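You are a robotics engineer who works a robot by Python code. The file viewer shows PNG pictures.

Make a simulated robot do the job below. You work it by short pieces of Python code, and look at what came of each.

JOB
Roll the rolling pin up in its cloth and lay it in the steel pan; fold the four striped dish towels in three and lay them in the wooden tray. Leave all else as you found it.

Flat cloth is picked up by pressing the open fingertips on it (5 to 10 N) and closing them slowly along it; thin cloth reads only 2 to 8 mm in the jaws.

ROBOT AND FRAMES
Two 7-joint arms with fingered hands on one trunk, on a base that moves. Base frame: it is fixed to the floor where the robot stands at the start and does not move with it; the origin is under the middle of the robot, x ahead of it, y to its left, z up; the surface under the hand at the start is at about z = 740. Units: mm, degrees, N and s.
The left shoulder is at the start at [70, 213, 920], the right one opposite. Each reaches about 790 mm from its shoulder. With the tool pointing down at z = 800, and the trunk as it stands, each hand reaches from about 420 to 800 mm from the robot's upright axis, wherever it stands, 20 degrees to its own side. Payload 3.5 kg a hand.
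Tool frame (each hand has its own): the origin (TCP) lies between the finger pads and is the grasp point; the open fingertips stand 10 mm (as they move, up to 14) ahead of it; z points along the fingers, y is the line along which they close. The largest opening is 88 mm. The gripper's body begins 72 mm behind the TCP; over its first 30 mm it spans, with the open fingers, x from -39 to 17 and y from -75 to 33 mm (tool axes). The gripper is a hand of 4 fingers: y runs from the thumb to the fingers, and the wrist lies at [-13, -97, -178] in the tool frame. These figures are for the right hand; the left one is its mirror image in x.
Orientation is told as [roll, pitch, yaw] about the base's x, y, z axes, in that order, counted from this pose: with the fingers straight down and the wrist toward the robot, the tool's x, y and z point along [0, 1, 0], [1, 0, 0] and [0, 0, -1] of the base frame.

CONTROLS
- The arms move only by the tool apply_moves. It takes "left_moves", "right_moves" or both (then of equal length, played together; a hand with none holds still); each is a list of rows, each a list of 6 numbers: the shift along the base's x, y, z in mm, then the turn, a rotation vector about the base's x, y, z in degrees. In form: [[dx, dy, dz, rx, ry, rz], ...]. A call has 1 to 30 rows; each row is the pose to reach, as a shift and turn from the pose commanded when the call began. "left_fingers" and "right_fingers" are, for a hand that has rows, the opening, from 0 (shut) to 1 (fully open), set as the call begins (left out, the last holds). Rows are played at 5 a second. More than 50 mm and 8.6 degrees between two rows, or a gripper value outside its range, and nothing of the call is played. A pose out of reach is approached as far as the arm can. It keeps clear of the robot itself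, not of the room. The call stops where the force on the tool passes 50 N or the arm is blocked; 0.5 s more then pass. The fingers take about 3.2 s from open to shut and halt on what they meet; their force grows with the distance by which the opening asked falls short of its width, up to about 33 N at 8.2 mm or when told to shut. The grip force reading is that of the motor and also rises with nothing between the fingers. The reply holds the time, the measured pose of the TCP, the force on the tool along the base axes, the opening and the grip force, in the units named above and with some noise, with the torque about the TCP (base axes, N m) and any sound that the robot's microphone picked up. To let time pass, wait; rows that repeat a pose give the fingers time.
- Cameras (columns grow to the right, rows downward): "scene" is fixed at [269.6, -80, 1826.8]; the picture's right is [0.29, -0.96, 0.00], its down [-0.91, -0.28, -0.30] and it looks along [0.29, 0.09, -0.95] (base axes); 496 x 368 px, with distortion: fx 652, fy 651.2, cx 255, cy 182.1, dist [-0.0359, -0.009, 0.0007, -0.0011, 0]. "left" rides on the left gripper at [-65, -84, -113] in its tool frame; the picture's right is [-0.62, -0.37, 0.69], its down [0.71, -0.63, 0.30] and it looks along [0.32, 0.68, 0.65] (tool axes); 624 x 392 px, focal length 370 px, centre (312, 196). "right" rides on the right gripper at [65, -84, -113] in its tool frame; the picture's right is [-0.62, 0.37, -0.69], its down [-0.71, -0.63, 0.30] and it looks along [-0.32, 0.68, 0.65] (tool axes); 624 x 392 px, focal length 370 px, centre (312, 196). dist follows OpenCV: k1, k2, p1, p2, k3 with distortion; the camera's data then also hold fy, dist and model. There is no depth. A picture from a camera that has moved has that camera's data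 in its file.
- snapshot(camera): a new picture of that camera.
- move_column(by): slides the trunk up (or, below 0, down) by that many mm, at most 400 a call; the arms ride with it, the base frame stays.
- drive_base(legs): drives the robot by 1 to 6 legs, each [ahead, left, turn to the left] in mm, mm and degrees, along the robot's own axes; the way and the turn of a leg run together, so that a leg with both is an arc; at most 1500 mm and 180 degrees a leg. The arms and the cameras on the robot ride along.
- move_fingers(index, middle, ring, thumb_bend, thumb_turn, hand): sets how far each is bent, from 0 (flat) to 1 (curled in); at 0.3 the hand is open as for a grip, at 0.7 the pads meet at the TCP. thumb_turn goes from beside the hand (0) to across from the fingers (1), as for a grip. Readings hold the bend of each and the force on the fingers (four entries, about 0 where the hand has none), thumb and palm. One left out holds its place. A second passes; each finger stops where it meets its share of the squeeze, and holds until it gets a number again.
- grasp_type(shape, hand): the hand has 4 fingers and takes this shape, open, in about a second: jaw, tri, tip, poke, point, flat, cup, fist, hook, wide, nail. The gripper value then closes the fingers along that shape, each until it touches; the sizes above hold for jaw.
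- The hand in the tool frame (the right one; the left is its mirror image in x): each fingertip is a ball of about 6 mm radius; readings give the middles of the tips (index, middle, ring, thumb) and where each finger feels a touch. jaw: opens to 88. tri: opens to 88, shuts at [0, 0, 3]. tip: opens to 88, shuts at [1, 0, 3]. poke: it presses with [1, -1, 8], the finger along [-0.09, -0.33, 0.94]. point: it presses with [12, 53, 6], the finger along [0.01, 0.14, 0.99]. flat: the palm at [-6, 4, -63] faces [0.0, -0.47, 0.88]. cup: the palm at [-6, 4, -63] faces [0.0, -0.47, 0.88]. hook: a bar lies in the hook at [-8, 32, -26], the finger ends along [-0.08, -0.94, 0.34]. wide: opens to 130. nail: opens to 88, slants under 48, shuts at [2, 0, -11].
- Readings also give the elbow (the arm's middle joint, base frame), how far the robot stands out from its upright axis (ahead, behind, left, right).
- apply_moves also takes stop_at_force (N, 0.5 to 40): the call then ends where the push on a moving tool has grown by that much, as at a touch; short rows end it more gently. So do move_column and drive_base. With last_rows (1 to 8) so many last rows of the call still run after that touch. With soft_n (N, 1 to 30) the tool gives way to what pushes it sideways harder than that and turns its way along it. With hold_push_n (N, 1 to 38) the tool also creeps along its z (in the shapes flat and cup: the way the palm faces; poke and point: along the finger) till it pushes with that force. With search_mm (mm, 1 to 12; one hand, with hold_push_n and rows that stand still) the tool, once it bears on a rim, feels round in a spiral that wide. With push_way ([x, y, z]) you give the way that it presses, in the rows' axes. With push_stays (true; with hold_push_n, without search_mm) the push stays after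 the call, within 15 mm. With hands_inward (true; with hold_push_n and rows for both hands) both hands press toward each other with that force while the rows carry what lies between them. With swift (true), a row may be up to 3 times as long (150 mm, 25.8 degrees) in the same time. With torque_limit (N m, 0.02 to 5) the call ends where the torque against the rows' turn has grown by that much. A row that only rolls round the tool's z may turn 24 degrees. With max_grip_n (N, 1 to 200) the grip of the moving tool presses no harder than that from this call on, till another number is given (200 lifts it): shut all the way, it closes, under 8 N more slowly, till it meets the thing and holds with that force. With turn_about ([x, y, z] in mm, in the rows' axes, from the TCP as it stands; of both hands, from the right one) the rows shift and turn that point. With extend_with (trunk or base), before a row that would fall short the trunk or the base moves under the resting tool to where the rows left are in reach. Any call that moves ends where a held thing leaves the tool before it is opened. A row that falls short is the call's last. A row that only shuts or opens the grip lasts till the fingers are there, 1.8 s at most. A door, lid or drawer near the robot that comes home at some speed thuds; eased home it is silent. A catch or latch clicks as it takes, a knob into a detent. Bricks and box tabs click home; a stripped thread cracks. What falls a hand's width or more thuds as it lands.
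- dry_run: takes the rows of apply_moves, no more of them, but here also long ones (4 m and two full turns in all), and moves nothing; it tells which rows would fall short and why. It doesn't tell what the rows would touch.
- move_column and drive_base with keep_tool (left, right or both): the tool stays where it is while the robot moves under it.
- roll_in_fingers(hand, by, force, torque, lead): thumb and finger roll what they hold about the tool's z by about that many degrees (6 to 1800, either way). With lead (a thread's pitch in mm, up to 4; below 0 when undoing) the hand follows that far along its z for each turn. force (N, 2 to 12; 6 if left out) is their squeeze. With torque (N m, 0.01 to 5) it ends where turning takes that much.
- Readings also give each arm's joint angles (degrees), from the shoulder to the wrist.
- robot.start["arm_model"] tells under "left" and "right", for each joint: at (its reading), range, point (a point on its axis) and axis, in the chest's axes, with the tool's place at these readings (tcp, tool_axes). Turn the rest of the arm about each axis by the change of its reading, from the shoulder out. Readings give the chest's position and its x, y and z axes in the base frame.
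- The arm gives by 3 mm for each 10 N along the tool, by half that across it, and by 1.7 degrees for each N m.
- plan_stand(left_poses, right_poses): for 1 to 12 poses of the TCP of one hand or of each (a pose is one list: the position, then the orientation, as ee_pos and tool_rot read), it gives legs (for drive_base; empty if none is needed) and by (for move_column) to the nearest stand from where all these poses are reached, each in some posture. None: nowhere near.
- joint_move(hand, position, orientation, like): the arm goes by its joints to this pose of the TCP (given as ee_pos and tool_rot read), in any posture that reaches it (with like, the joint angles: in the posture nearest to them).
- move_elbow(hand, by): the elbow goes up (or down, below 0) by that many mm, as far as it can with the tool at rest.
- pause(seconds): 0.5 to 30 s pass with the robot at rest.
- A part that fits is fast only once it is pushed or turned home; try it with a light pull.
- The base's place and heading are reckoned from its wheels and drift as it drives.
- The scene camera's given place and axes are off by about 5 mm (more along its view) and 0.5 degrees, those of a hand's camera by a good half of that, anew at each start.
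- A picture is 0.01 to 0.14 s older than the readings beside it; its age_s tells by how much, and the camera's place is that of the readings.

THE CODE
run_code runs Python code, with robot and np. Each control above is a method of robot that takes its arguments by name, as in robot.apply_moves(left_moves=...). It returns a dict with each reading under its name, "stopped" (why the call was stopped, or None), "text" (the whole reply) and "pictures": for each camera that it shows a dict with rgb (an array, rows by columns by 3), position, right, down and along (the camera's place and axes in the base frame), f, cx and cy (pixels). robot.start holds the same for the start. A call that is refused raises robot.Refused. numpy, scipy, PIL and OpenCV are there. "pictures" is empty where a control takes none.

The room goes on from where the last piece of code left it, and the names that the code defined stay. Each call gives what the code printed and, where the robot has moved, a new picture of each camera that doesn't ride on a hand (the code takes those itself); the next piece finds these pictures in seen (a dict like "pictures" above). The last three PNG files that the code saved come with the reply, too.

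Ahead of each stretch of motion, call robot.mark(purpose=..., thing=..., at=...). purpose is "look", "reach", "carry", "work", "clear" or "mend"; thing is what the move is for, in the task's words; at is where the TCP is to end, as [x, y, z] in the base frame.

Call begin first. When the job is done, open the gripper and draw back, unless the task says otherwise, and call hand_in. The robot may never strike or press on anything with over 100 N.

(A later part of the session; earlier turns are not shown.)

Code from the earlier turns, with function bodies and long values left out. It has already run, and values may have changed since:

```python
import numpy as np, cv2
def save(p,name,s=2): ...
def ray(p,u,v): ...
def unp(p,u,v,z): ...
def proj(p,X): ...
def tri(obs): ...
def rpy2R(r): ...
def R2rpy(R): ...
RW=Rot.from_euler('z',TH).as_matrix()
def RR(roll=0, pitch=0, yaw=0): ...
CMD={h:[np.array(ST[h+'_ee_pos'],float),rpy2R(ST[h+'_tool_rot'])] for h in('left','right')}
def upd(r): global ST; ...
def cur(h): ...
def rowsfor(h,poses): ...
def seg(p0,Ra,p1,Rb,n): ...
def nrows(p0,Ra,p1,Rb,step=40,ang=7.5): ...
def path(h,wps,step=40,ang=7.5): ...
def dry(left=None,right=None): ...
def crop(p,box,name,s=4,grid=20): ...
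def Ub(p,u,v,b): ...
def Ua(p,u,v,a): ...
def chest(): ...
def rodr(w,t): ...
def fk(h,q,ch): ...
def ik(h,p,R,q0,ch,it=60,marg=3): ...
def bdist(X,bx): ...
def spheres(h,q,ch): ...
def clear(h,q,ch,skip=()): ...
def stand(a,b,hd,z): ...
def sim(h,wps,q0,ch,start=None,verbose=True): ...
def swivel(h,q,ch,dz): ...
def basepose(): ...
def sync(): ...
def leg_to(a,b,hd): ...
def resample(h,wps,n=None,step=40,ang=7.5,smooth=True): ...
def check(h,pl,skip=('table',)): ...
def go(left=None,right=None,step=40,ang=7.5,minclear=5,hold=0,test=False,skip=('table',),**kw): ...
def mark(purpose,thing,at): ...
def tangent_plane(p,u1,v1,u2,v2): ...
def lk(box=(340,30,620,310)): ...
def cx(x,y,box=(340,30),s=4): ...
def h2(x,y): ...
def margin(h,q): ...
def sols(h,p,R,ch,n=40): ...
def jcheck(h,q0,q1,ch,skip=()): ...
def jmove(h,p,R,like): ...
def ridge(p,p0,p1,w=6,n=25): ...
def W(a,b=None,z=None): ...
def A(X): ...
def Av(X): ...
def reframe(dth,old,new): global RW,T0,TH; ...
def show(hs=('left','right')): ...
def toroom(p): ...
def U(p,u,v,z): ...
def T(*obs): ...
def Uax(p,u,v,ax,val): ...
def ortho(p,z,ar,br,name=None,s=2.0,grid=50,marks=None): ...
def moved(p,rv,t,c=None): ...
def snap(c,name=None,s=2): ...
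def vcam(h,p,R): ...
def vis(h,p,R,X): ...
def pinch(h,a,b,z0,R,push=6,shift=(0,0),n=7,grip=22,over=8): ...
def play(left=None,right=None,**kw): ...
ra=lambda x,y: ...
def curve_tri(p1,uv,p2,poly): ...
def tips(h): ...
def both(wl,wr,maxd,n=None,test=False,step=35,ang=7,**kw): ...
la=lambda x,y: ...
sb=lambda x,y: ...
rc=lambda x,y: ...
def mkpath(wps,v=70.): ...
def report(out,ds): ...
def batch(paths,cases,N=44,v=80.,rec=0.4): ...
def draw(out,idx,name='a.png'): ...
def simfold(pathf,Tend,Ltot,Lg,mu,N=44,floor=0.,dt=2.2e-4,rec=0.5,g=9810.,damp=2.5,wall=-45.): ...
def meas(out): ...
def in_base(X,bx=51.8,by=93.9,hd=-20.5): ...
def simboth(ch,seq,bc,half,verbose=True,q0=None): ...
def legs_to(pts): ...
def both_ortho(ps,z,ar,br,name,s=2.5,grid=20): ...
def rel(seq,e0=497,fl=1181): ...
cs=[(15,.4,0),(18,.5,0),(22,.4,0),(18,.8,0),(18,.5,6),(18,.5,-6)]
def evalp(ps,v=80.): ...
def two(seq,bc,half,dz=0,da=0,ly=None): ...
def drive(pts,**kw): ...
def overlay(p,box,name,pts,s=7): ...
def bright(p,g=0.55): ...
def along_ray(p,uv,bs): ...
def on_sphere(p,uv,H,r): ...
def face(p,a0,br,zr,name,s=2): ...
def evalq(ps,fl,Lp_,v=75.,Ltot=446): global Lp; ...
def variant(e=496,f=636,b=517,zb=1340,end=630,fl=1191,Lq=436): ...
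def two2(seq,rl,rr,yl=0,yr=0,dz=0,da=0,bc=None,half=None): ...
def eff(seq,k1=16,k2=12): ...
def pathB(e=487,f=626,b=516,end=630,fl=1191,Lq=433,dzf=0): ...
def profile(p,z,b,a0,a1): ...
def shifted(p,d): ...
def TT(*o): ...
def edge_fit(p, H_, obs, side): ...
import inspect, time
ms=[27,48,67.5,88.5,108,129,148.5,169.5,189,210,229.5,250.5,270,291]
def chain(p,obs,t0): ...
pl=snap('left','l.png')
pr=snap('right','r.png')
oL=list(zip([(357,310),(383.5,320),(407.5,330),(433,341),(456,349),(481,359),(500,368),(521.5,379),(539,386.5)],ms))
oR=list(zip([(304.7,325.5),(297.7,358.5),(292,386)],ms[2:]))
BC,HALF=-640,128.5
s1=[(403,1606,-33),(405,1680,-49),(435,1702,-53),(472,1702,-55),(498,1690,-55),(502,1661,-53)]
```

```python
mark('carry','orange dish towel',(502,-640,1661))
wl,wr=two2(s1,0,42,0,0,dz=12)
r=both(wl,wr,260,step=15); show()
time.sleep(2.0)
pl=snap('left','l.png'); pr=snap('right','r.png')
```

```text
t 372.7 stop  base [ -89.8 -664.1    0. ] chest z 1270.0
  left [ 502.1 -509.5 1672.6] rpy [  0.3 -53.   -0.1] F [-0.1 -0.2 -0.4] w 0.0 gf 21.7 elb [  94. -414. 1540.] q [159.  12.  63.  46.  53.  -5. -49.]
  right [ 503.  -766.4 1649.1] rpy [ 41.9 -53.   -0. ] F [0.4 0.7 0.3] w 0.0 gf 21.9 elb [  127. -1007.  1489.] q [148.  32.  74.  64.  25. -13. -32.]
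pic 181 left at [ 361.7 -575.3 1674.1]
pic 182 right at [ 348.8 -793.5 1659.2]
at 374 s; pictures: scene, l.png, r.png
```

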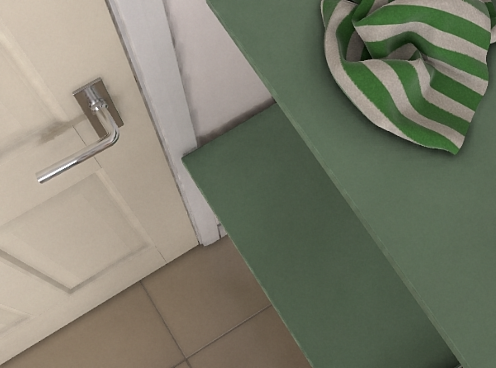

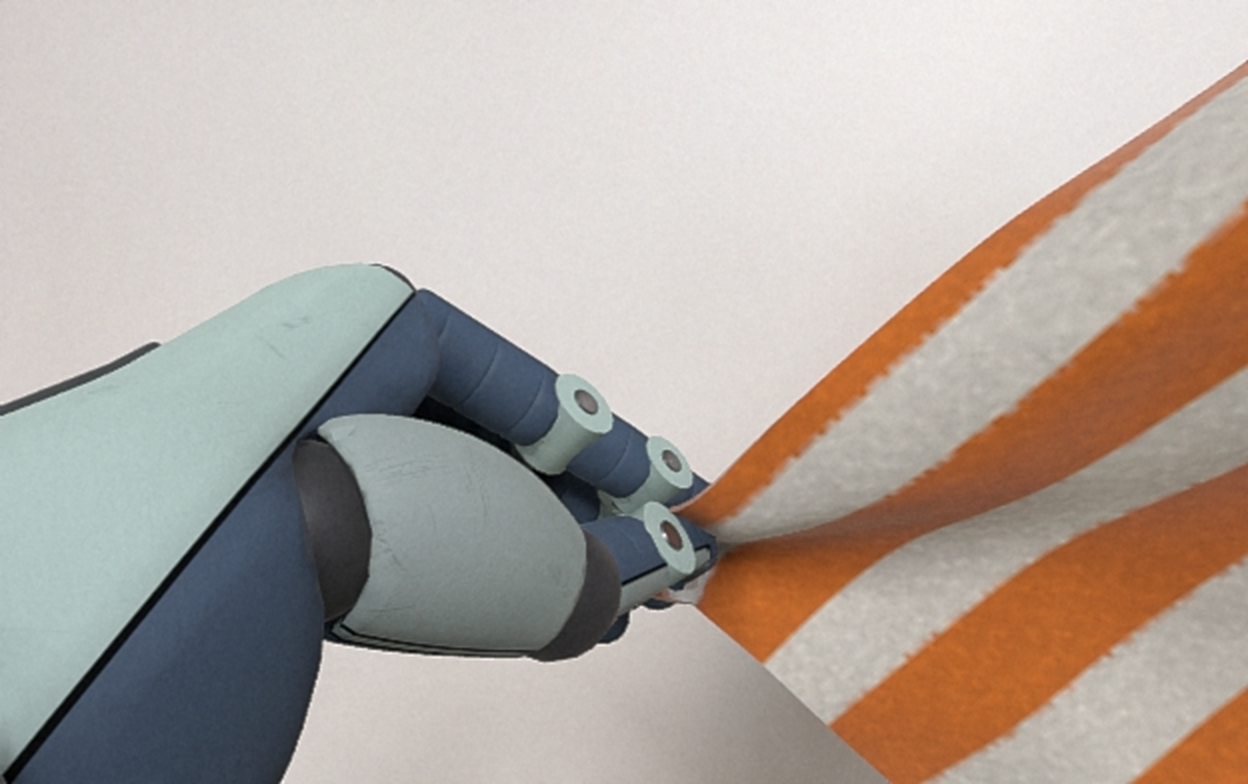

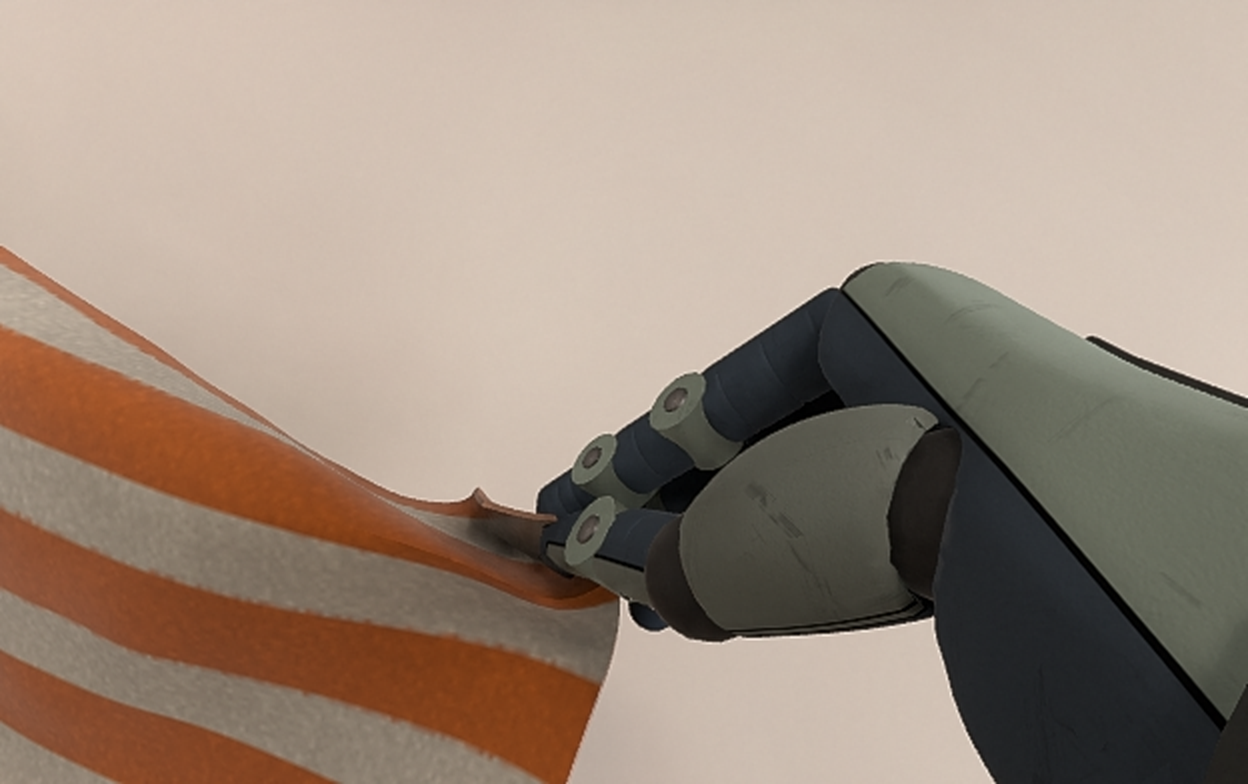

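```python
oL=list(zip([(349,303),(382,331),(415,362)],ms))
oR=list(zip([(300,341),(284,389)],ms[2:]))
for t0 in (155,160,166,172):
    c=chain(pl,oL,t0); print('L',t0,[(int(x[0]),int(x[1]),int(x[2]+o[1])) for x,o in zip(c,oL)])
for t0 in (150,160,170,180):
    c=chain(pr,oR,t0); print('R',t0,[(int(x[0]),int(x[1]),int(x[2]+o[1])) for x,o in zip(c,oR)])
p2=snap('left',False); print(np.abs(p2['rgb'].astype(float)-pl['rgb']).mean())
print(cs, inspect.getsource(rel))
```

```text
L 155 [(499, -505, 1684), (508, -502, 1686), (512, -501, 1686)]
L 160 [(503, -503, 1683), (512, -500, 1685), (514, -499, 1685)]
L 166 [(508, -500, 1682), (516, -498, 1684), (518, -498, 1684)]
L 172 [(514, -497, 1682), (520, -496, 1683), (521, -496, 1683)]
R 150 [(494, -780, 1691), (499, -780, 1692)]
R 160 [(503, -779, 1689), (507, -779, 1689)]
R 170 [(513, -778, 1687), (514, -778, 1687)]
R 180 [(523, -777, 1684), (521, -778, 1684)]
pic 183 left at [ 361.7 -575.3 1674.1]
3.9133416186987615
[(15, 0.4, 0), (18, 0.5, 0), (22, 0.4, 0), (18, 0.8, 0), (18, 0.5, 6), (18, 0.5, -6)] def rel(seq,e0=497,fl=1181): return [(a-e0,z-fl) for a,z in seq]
at 374 s; pictures: none, as the robot has not moved
```

```python
blk=[(488,1640,-52),(487,1620,-50),(561,1575,-48),(628,1514,-47),(633,1476,-38),(577,1423,-16),(531,1383,-3),(514,1345,-4),(536,1312,-8),(573,1274,-9),(602,1244,-8),(620,1226,-6)]
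org=[(496,1648,-52),(495,1628,-50),(568,1583,-48),(635,1522,-47),(640,1484,-38),(583,1431,-16),(536,1391,-3),(519,1353,-4),(541,1320,-8),(577,1283,-9),(603,1256,-8),(617,1241,-6)]
t0=time.time()
_=evalq([eff(blk)],1191,433); _=evalq([eff(org)],1206,425); print(time.time()-t0)
```

```text
0 E [504. 503. 505. 503. 503. 507.] F1 [650. 649. 646. 649. 646. 653.] F2 [509. 510. 508. 512. 510. 509.] s1 [148. 148. 148. 148. 148. 148.] s2 [295. 295. 295. 295. 295. 305.] h [15. 18. 21. 19. 18. 17.]
0 E [505. 504. 503. 504. 507. 503.] F1 [651. 649. 646. 651. 649. 654.] F2 [515. 514. 514. 515. 514. 516.] s1 [155. 155. 145. 155. 145. 155.] s2 [299. 299. 299. 299. 290. 299.] h [15. 18. 22. 17. 17. 18.]
14.302496910095215
at 374 s; pictures: none, as the robot has not moved
```

```python
def two3(seq,bc=None,half=None):
    # items: a,z,pitch,rollL,rollR,da,dz[,yawL,yawR]
    bc=bc or BC; half=half or HALF
    wl=[(W(s[0]+s[5],bc+half,s[1]+s[6]),RR(s[3],s[2],s[7] if len(s)>7 else 0)) for s in seq]
    wr=[(W(s[0]-s[5],bc-half,s[1]-s[6]),RR(s[4],s[2],s[8] if len(s)>7 else 0)) for s in seq]
    return wl,wr
BC=-638.5
sq=[(496,1648,-52,0,42,0,12),(495,1628,-50,0,42,0,12),(568,1583,-48,0,42,1,11),(635,1522,-47,0,42,3,11),(640,1484,-38,0,42,2,11),(583,1431,-16,0,42,0,11),(536,1391,-3,0,42,-2,11)]
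wl,wr=two3(sq)
ok=both(wl,wr,260,test=True,step=15)
if ok:
    mark('work','orange dish towel',(536,-638,1391))
    r=both(wl,wr,260,step=15); show()
    time.sleep(0.7)
    pl=snap('left','l.png'); pr=snap('right','r.png')
```

```text
27 rows, dist 258 258 (np.float64(0.28619442087478125), (108, 'bwall', 'palm'), array([139.,  -2.,  39.,  30.,  68., -48., -52.])) (np.float64(0.2921253906444269), (95, 'bwall', 'palm'), array([133.,  31.,  69.,  67.,  44., -29., -17.])) every row is in reach
t 380.6 stop  base [ -89.8 -664.1    0. ] chest z 1270.1
  left [ 533.7 -510.3 1402.5] rpy [ 0.1 -2.9 -0.1] F [ 0.3 -0.  -0.2] w 0.0 gf 22.1 elb [ 181. -473. 1484.] q [141.  -1.  40.  33.  68. -47. -52.]
  right [ 536.1 -766.7 1380.5] rpy [41.9 -2.8  0.1] F [ 0.2 -0.1  0.3] w 0.0 gf 21.9 elb [  179. -1005.  1445.] q [133.  32.  71.  68.  46. -29. -18.]
pic 184 left at [ 444.5 -575.6 1511.4]
pic 185 right at [ 445.6 -794.3 1504.5]
at 381 s; pictures: scene, l.png, r.png
```

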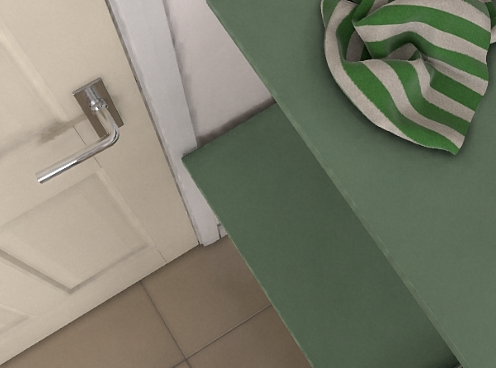

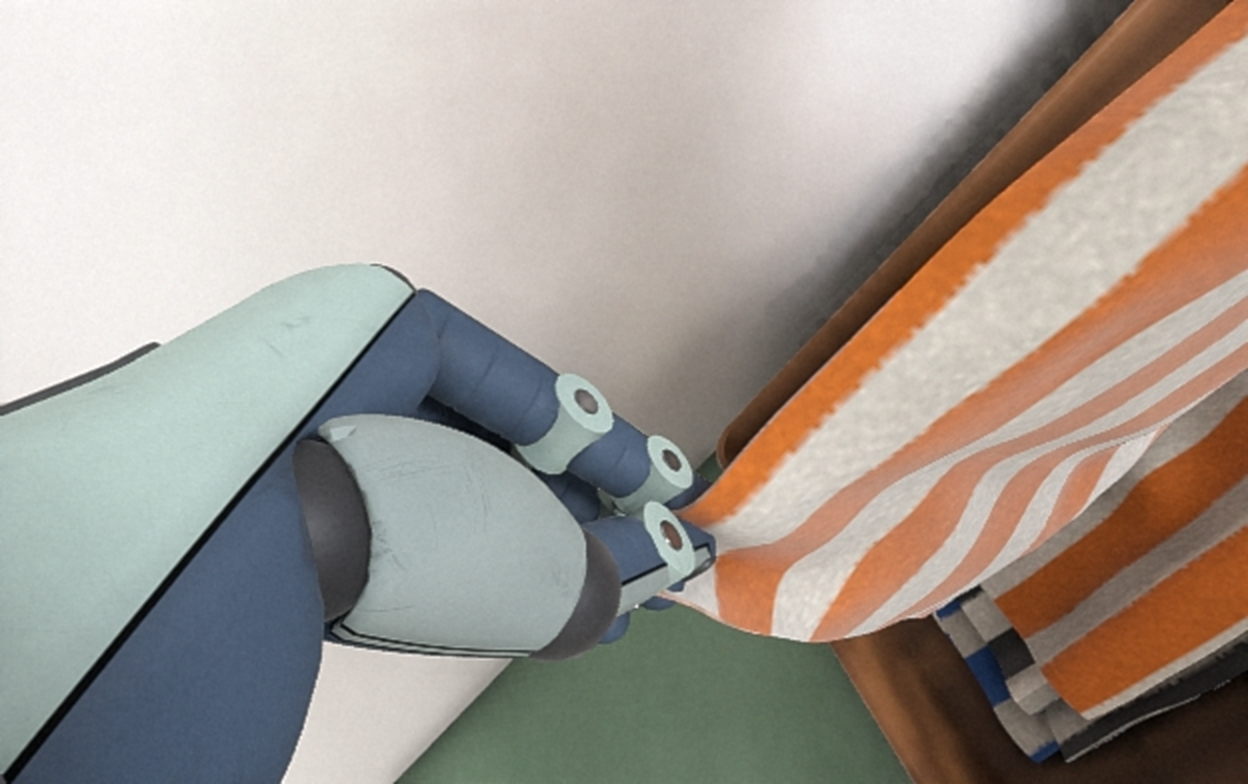

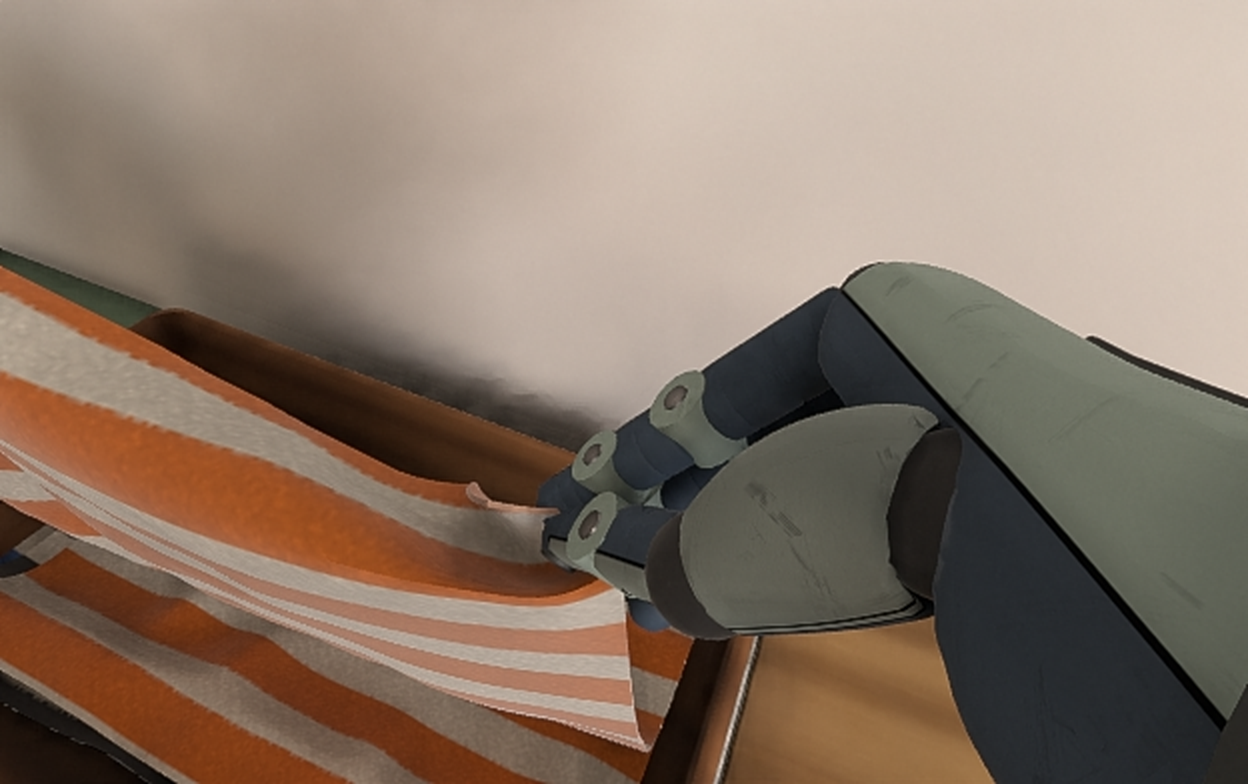

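```python
both_ortho([pl,pr],1212,(450,690),(-830,-440),'o.png',2.5)
```

```text
at 381 s; pictures: o.png
```

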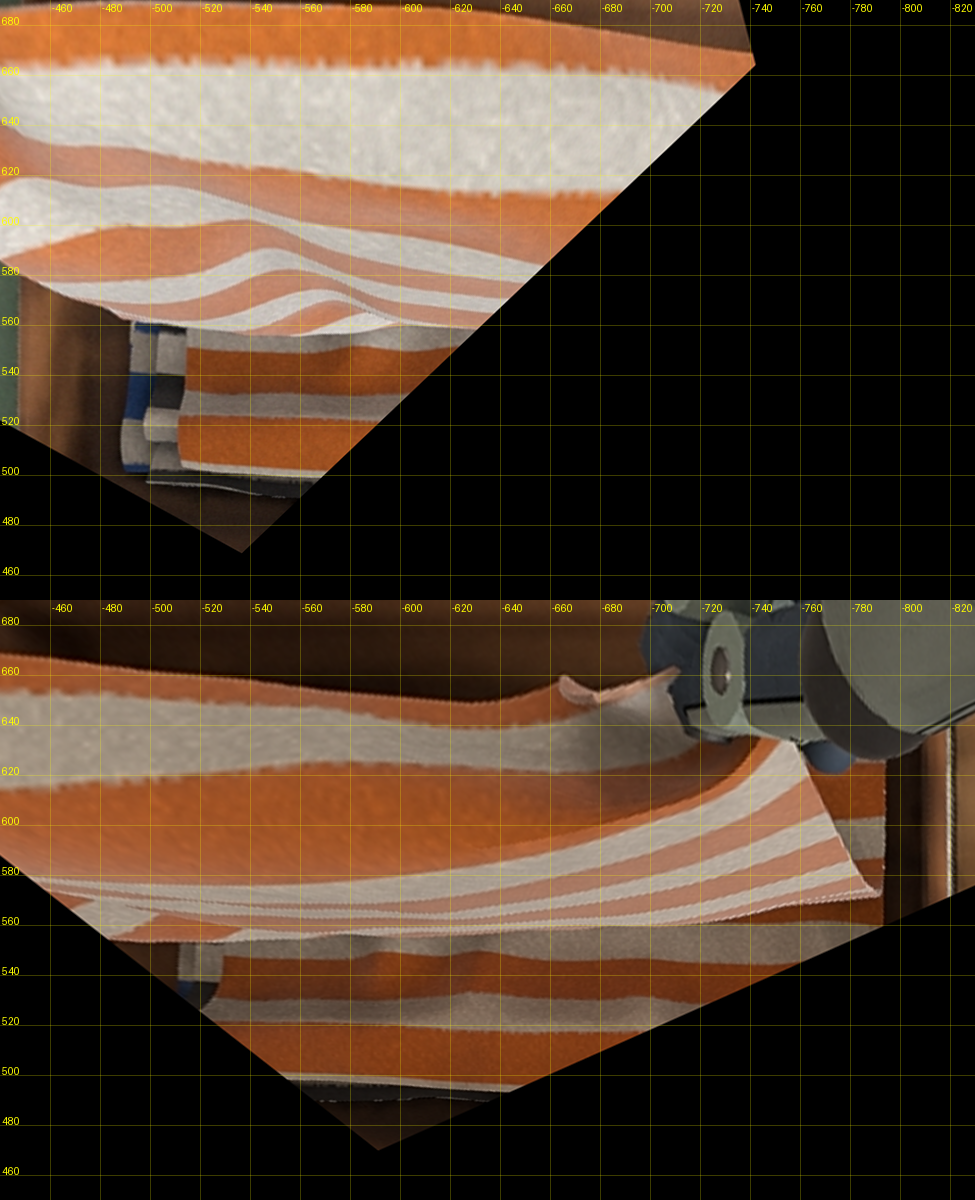

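```python
BC,HALF=-647,127
sq=[(519,1353,-4,0,40,0,11),(540,1320,-8,0,37,5,10),(575,1283,-9,0,33,8,7),(600,1257,-8,0,28,10,3),(613,1243,-6,0,24,11,0)]
wl,wr=two3(sq)
ok=both(wl,wr,260,test=True,step=15,skip=('tray','shelf'))
if ok:
    mark('work','orange dish towel',(613,-647,1243))
    r=both(wl,wr,260,step=15,skip=('tray','shelf')); show()
    time.sleep(0.5)
    pl=snap('left','l.png'); pr=snap('right','r.png')
```

```text
14 rows, dist 255 257 (np.float64(0.2792475493171738), (66, 'trayL', 'palm'), array([120.,   4.,  55.,  37.,  56., -19., -47.])) (np.float64(0.24405227748381414), (42, 'trayR', 'palm'), array([122.,  23.,  61.,  62.,  41., -17., -29.])) every row is in reach
t 384.9 stop  base [ -89.8 -664.1    0. ] chest z 1270.1
  left [ 624.1 -520.1 1242.4] rpy [-0.3 -6.1 -0.2] F [ 0.2 -0.1  0. ] w 0.0 gf 21.3 elb [ 238. -442. 1411.] q [122.   6.  53.  41.  54. -19. -44.]
  right [ 603.4 -773.6 1242.5] rpy [24.1 -6.3  0.2] F [ 0.1 -0.2  0. ] w 0.0 gf 21.4 elb [ 223. -966. 1410.] q [123.  23.  60.  63.  39. -17. -28.]
pic 186 left at [ 528.9 -584.6 1346.8]
pic 187 right at [ 504.9 -761.  1362.7]
at 385 s; pictures: scene, l.png, r.png
```

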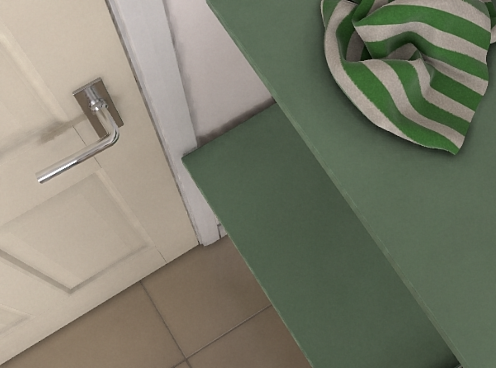

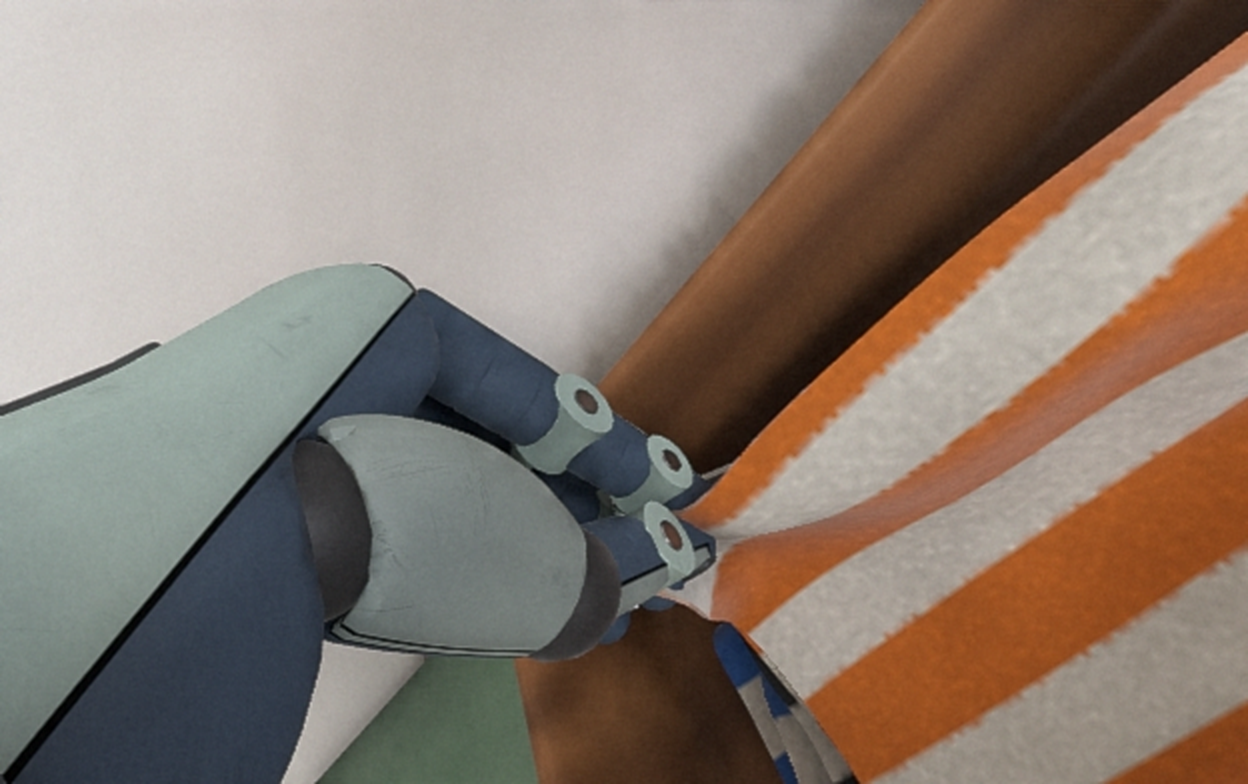

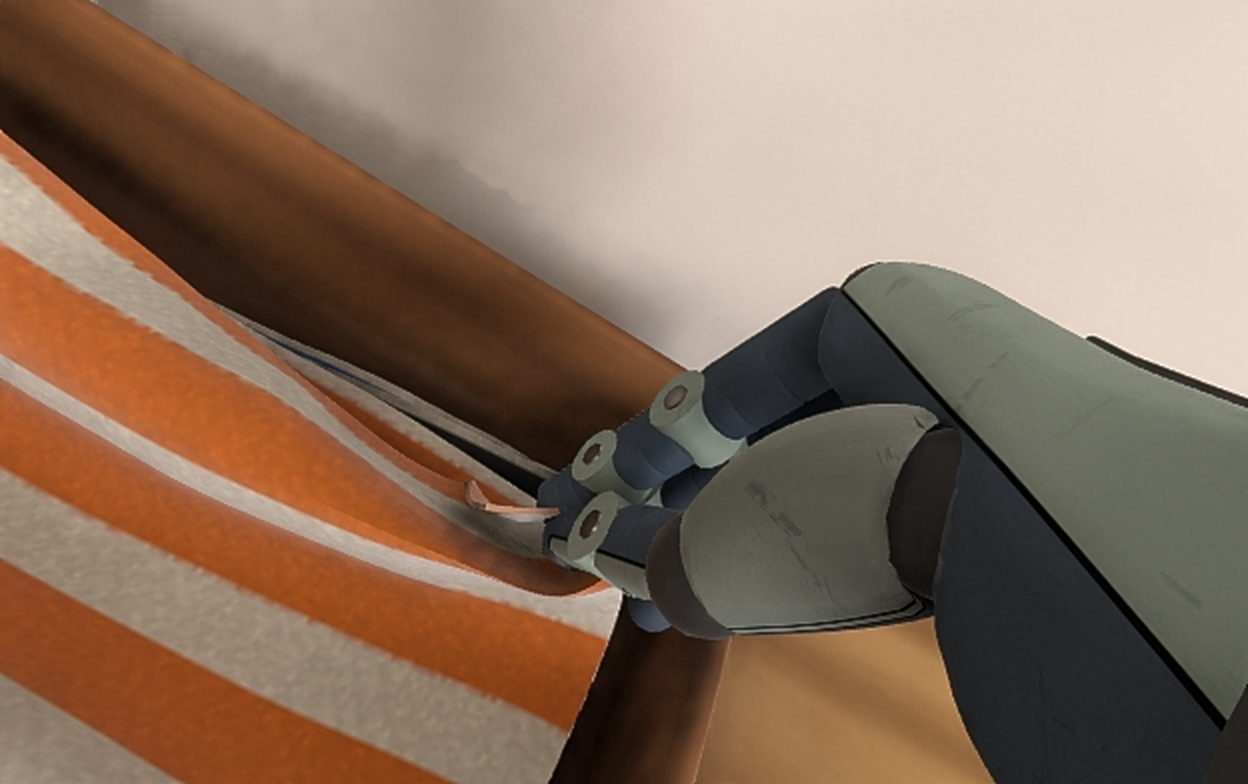

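```python
both_ortho([pl,pr],1220,(520,700),(-830,-440),'o.png',2.5)
for y in (-30,-45,-60):
    print(y,go(right=[(W(611,-779,1243),RR(8,-4,y))],test=True,step=6,ang=8,skip=('tray','shelf')))
```

```text
check right 5 rows (np.float64(0.2614755165573939), (44, 'trayR', 'palm'), array([120.,  -9.,  42.,  29.,  66., -24., -15.]))
-30 True
check right 7 rows (np.float64(0.4098448051341504), (44, 'trayR', 'palm'), array([121., -20.,   4.,  32.,  46., -52.,  22.]))
-45 True
check right 8 rows (np.float64(40.832471034726915), (40, 'trayR', 'palm'), array([127., -20.,   4.,  44.,  46., -54.,  40.]))
-60 True
at 385 s; pictures: scene, o.png
```

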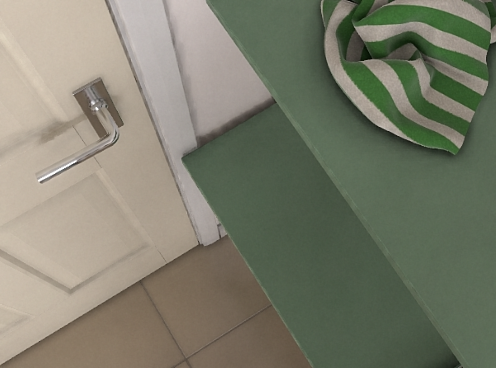

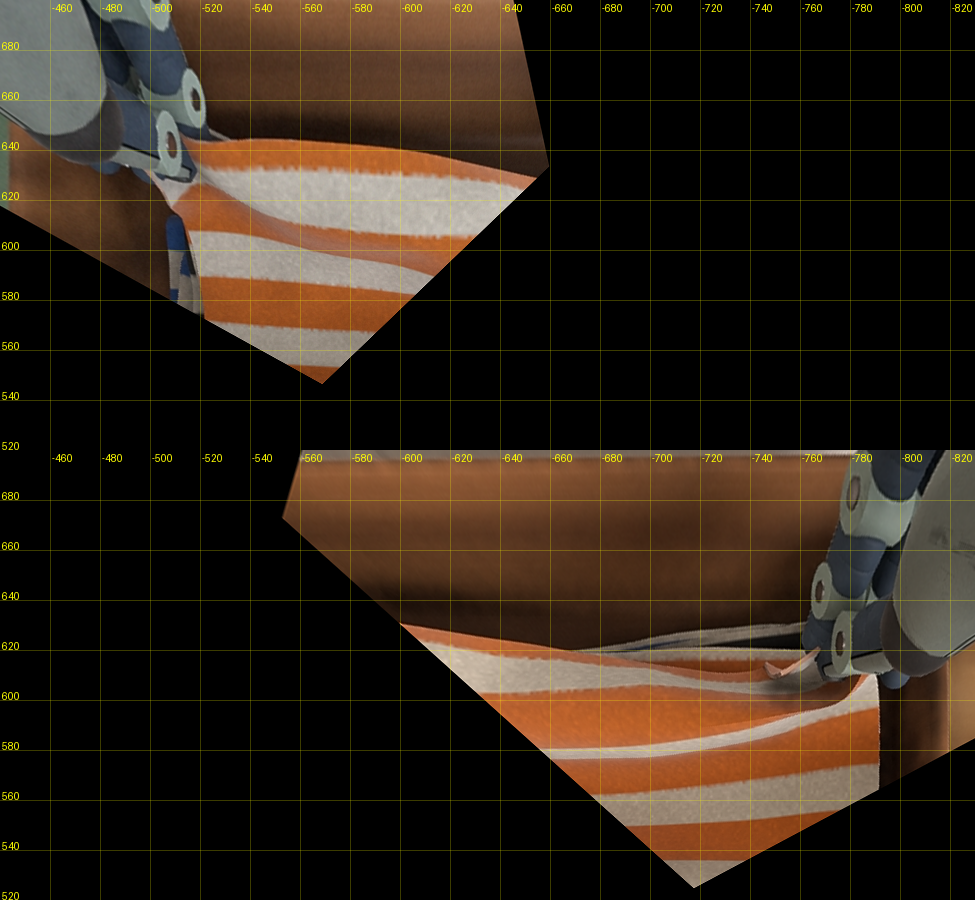

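```python
res=[]
for ro in (0,15,30):
  for pi in (-15,-5,5,15):
    for y in (-30,-40,-50,-60):
        R=RR(ro,pi,y); pl_=resample('right',[(W(610,-778,1246),R)],None,6,6)
        e,c,q=check('right',pl_,('tray','shelf')); x=(RW.T@R)[:,0]
        if e<1.5: res.append((round(x[0],2),ro,pi,y,c,q.tolist()))
for r_ in sorted(res,reverse=True)[:12]: print(r_)
print([ (j['range']) for j in robot.start['arm_model']['right']['joints']] if 'joints' in robot.start['arm_model']['right'] else robot.start['arm_model']['right'].keys())
```

```text
(np.float64(0.87), 15, 15, -60, (43, 'trayR', 'palm'), [113.0, -14.0, -9.0, 13.0, 22.0, -79.0, 57.0])
(np.float64(0.85), 15, 5, -60, (43, 'trayR', 'palm'), [115.0, -20.0, -8.0, 19.0, 41.0, -70.0, 42.0])
(np.float64(0.81), 30, 15, -60, (42, 'trayR', 'palm'), [118.0, -6.0, 53.0, 24.0, 74.0, -23.0, 16.0])
(np.float64(0.78), 15, 15, -50, (43, 'trayR', 'palm'), [114.0, -13.0, -2.0, 15.0, 29.0, -75.0, 40.0])
(np.float64(0.77), 30, 5, -60, (41, 'trayR', 'palm'), [120.0, -2.0, 60.0, 38.0, 75.0, -6.0, 21.0])
(np.float64(0.75), 30, 15, -50, (42, 'trayR', 'palm'), [120.0, 1.0, 58.0, 34.0, 69.0, -21.0, 11.0])
(np.float64(0.75), 15, 5, -50, (43, 'trayR', 'palm'), [117.0, -17.0, 7.0, 21.0, 52.0, -59.0, 22.0])
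(np.float64(0.73), 30, -5, -60, (41, 'trayR', 'palm'), [121.0, -2.0, 60.0, 46.0, 76.0, 5.0, 24.0])
(np.float64(0.73), 15, -5, -50, (43, 'trayR', 'palm'), [116.0, -18.0, 24.0, 20.0, 69.0, -35.0, 7.0])
(np.float64(0.7), 15, -15, -50, (43, 'trayR', 'palm'), [119.0, -12.0, 49.0, 32.0, 76.0, -2.0, 4.0])
(np.float64(0.69), 30, 5, -50, (42, 'trayR', 'palm'), [122.0, 5.0, 62.0, 48.0, 68.0, -5.0, 15.0])
(np.float64(0.69), 30, -15, -60, (40, 'trayR', 'palm'), [121.0, -3.0, 59.0, 51.0, 77.0, 15.0, 27.0])
dict_keys(['at', 'range', 'point', 'axis', 'slides', 'tcp', 'tool_axes'])
at 385 s; pictures: none, as the robot has not moved
```

```python
R=RR(28,8,-55); P=np.array([610,-774,1250.])
for t in ([-23,17,0],[-23,30,-25],[-9,17,3],[0,-18,3],[5,17,3]): print(np.round(P+(RW.T@R)@np.array(t)))
mark('work','orange dish towel',P)
r=go(right=[(W(P),R)],step=6,ang=8,skip=('tray','shelf')); show(['right'])
pl=snap('left','l.png'); pr=snap('right','r.png')
```

```text
[ 602. -798. 1237.]
[ 602. -818. 1257.]
[ 614. -791. 1241.]
[ 601. -758. 1250.]
[ 624. -784. 1247.]
t 387.3 stop  base [ -89.8 -664.1    0. ] chest z 1270.9
  right [ 613. -773. 1251.] rpy [ 27.8   7.7 -55. ] F [0.1 0.3 0.3] w 0.0 gf 22.0 elb [ 240. -823. 1401.] q [120.  -5.  57.  29.  74. -15.  11.]
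pic 188 left at [ 528.9 -583.6 1346.9]
pic 189 right at [ 578.5 -716.2 1391.8]
at 387 s; pictures: scene, l.png, r.png
```

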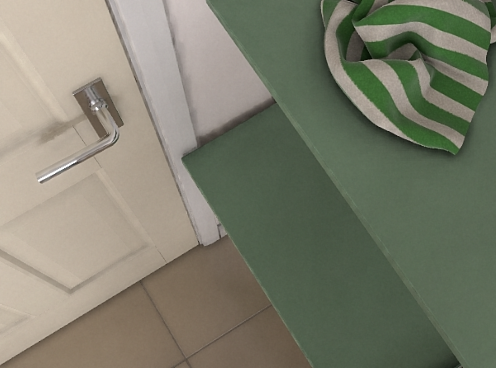

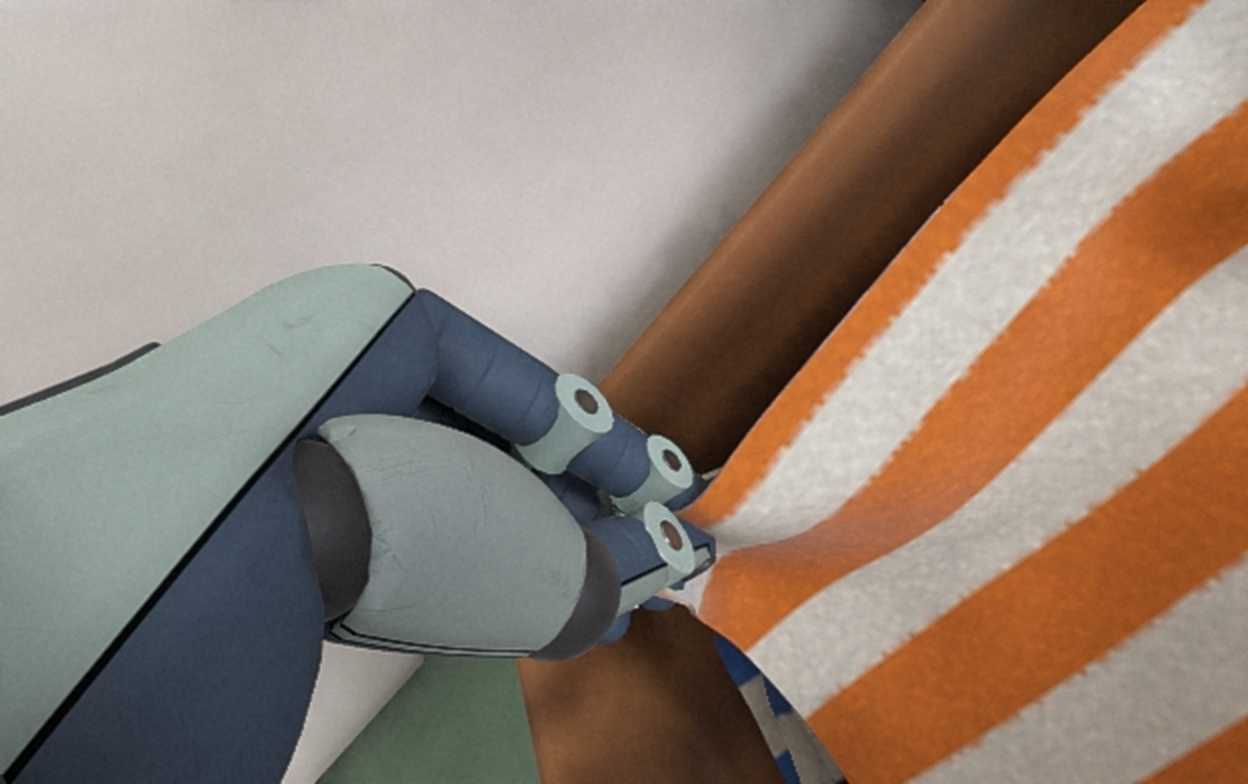

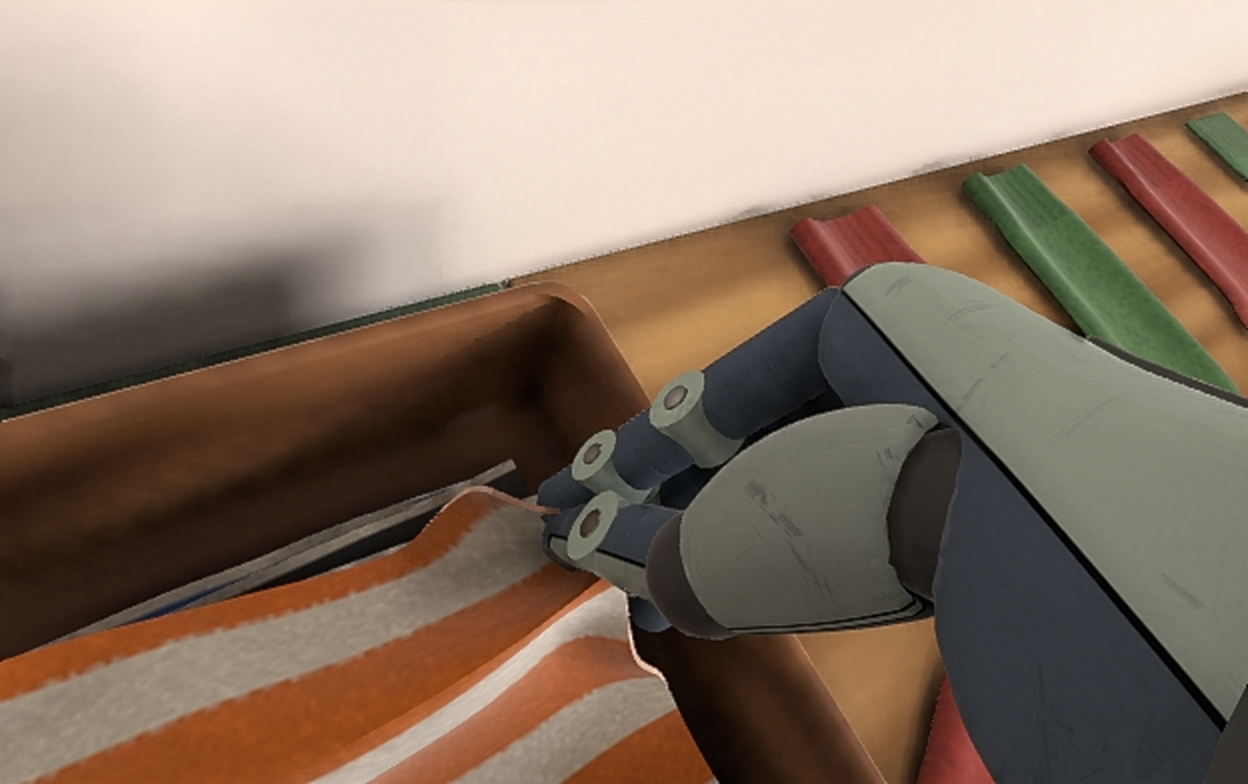

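```python
mark('clear','orange dish towel',A(cur('left')[0]))
r=play(left=[tuple(CMD['left'])]*3,right=[tuple(CMD['right'])]*3,left_fingers=0.3,right_fingers=0.25); show()
pl=snap('left','l.png'); pr=snap('right','r.png')
```

```text
t 389.5 stop  base [ -89.8 -664.1    0. ] chest z 1270.9
  left [ 624.  -519.8 1242.8] rpy [-0.3 -6.1 -0.2] F [ 0.2  0.1 -0.1] w 28.6 gf 0.1 elb [ 238. -442. 1412.] q [122.   5.  53.  41.  54. -19. -44.]
  right [ 613.1 -772.5 1250.9] rpy [ 27.8   7.7 -55. ] F [ 0.2  0.1 -0.2] w 23.1 gf 0.2 elb [ 240. -823. 1401.] q [120.  -5.  57.  29.  74. -15.  11.]
pic 190 left at [ 528.9 -584.  1347.4]
pic 191 right at [ 578.6 -716.1 1391.8]
at 390 s; pictures: scene, l.png, r.png
```

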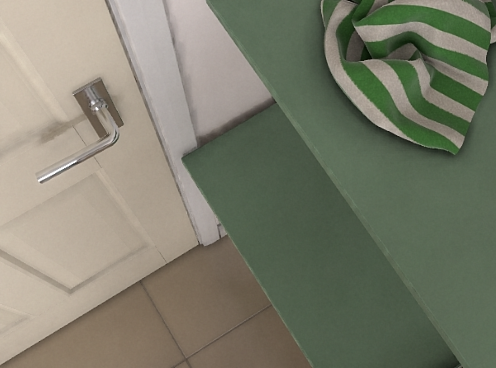

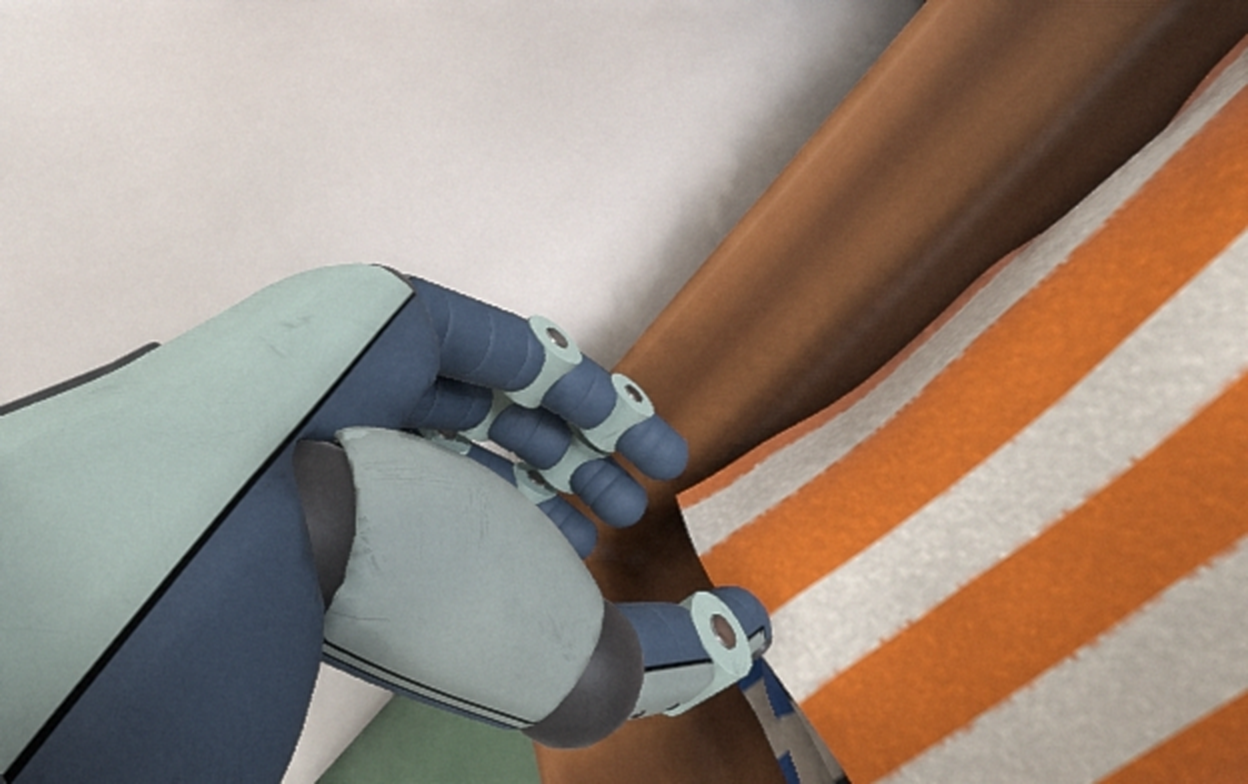

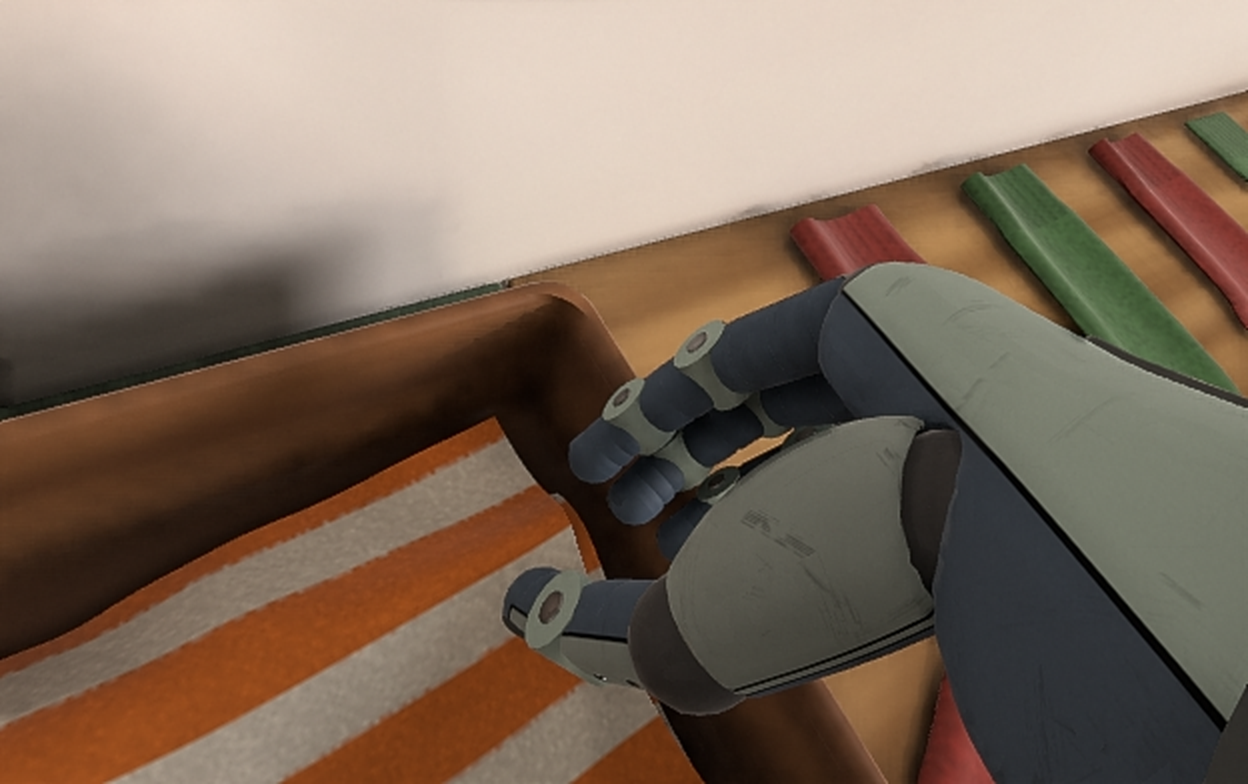

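```python
wl=[(W(620,-518,1290),RR(0,-6,-4)),(W(550,-510,1385),RR(0,-3,-30))]
wr=[(W(608,-778,1295),RR(24,4,-40)),(W(550,-775,1385),RR(5,-3,25))]
ok=both(wl,wr,400,test=True,step=35,ang=8,skip=('tray','shelf'))
if ok:
    mark('clear','orange dish towel',(550,-510,1385))
    r=both(wl,wr,400,step=35,ang=8,skip=('tray','shelf')); show()
    pl=snap('left','l.png'); pr=snap('right','r.png')
    both_ortho([pl,pr],1222,(450,700),(-830,-440),'o.png',2.5)
```

```text
11 rows, dist 257 265 (np.float64(0.2990796970451862), (85, 'trayL', 'palm'), array([136.,   5.,  39.,  31.,  48., -62., -67.])) (np.float64(0.10306124418826758), (75, 'trayR', 'palm'), array([136.,   3.,  41.,  32.,  47., -60., -56.])) every row is in reach
t 392.9 stop  base [ -89.8 -664.1    0. ] chest z 1270.4
  left [ 549.5 -510.4 1386. ] rpy [  0.   -3.1 -30. ] F [ 0.2  0.  -0.1] w 28.6 gf 0.1 elb [ 195. -434. 1471.] q [137.   6.  40.  33.  48. -61. -65.]
  right [ 548.1 -776.1 1383.9] rpy [ 4.7 -2.9 25.2] F [-0.2 -0.3 -0.4] w 23.1 gf 0.1 elb [ 190. -883. 1477.] q [139.   6.  39.  39.  41. -59. -50.]
pic 192 left at [ 439.6 -521.9 1494.7]
pic 193 right at [ 442.5 -764.3 1498.1]
at 393 s; pictures: scene, l.png, r.png, o.png
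```

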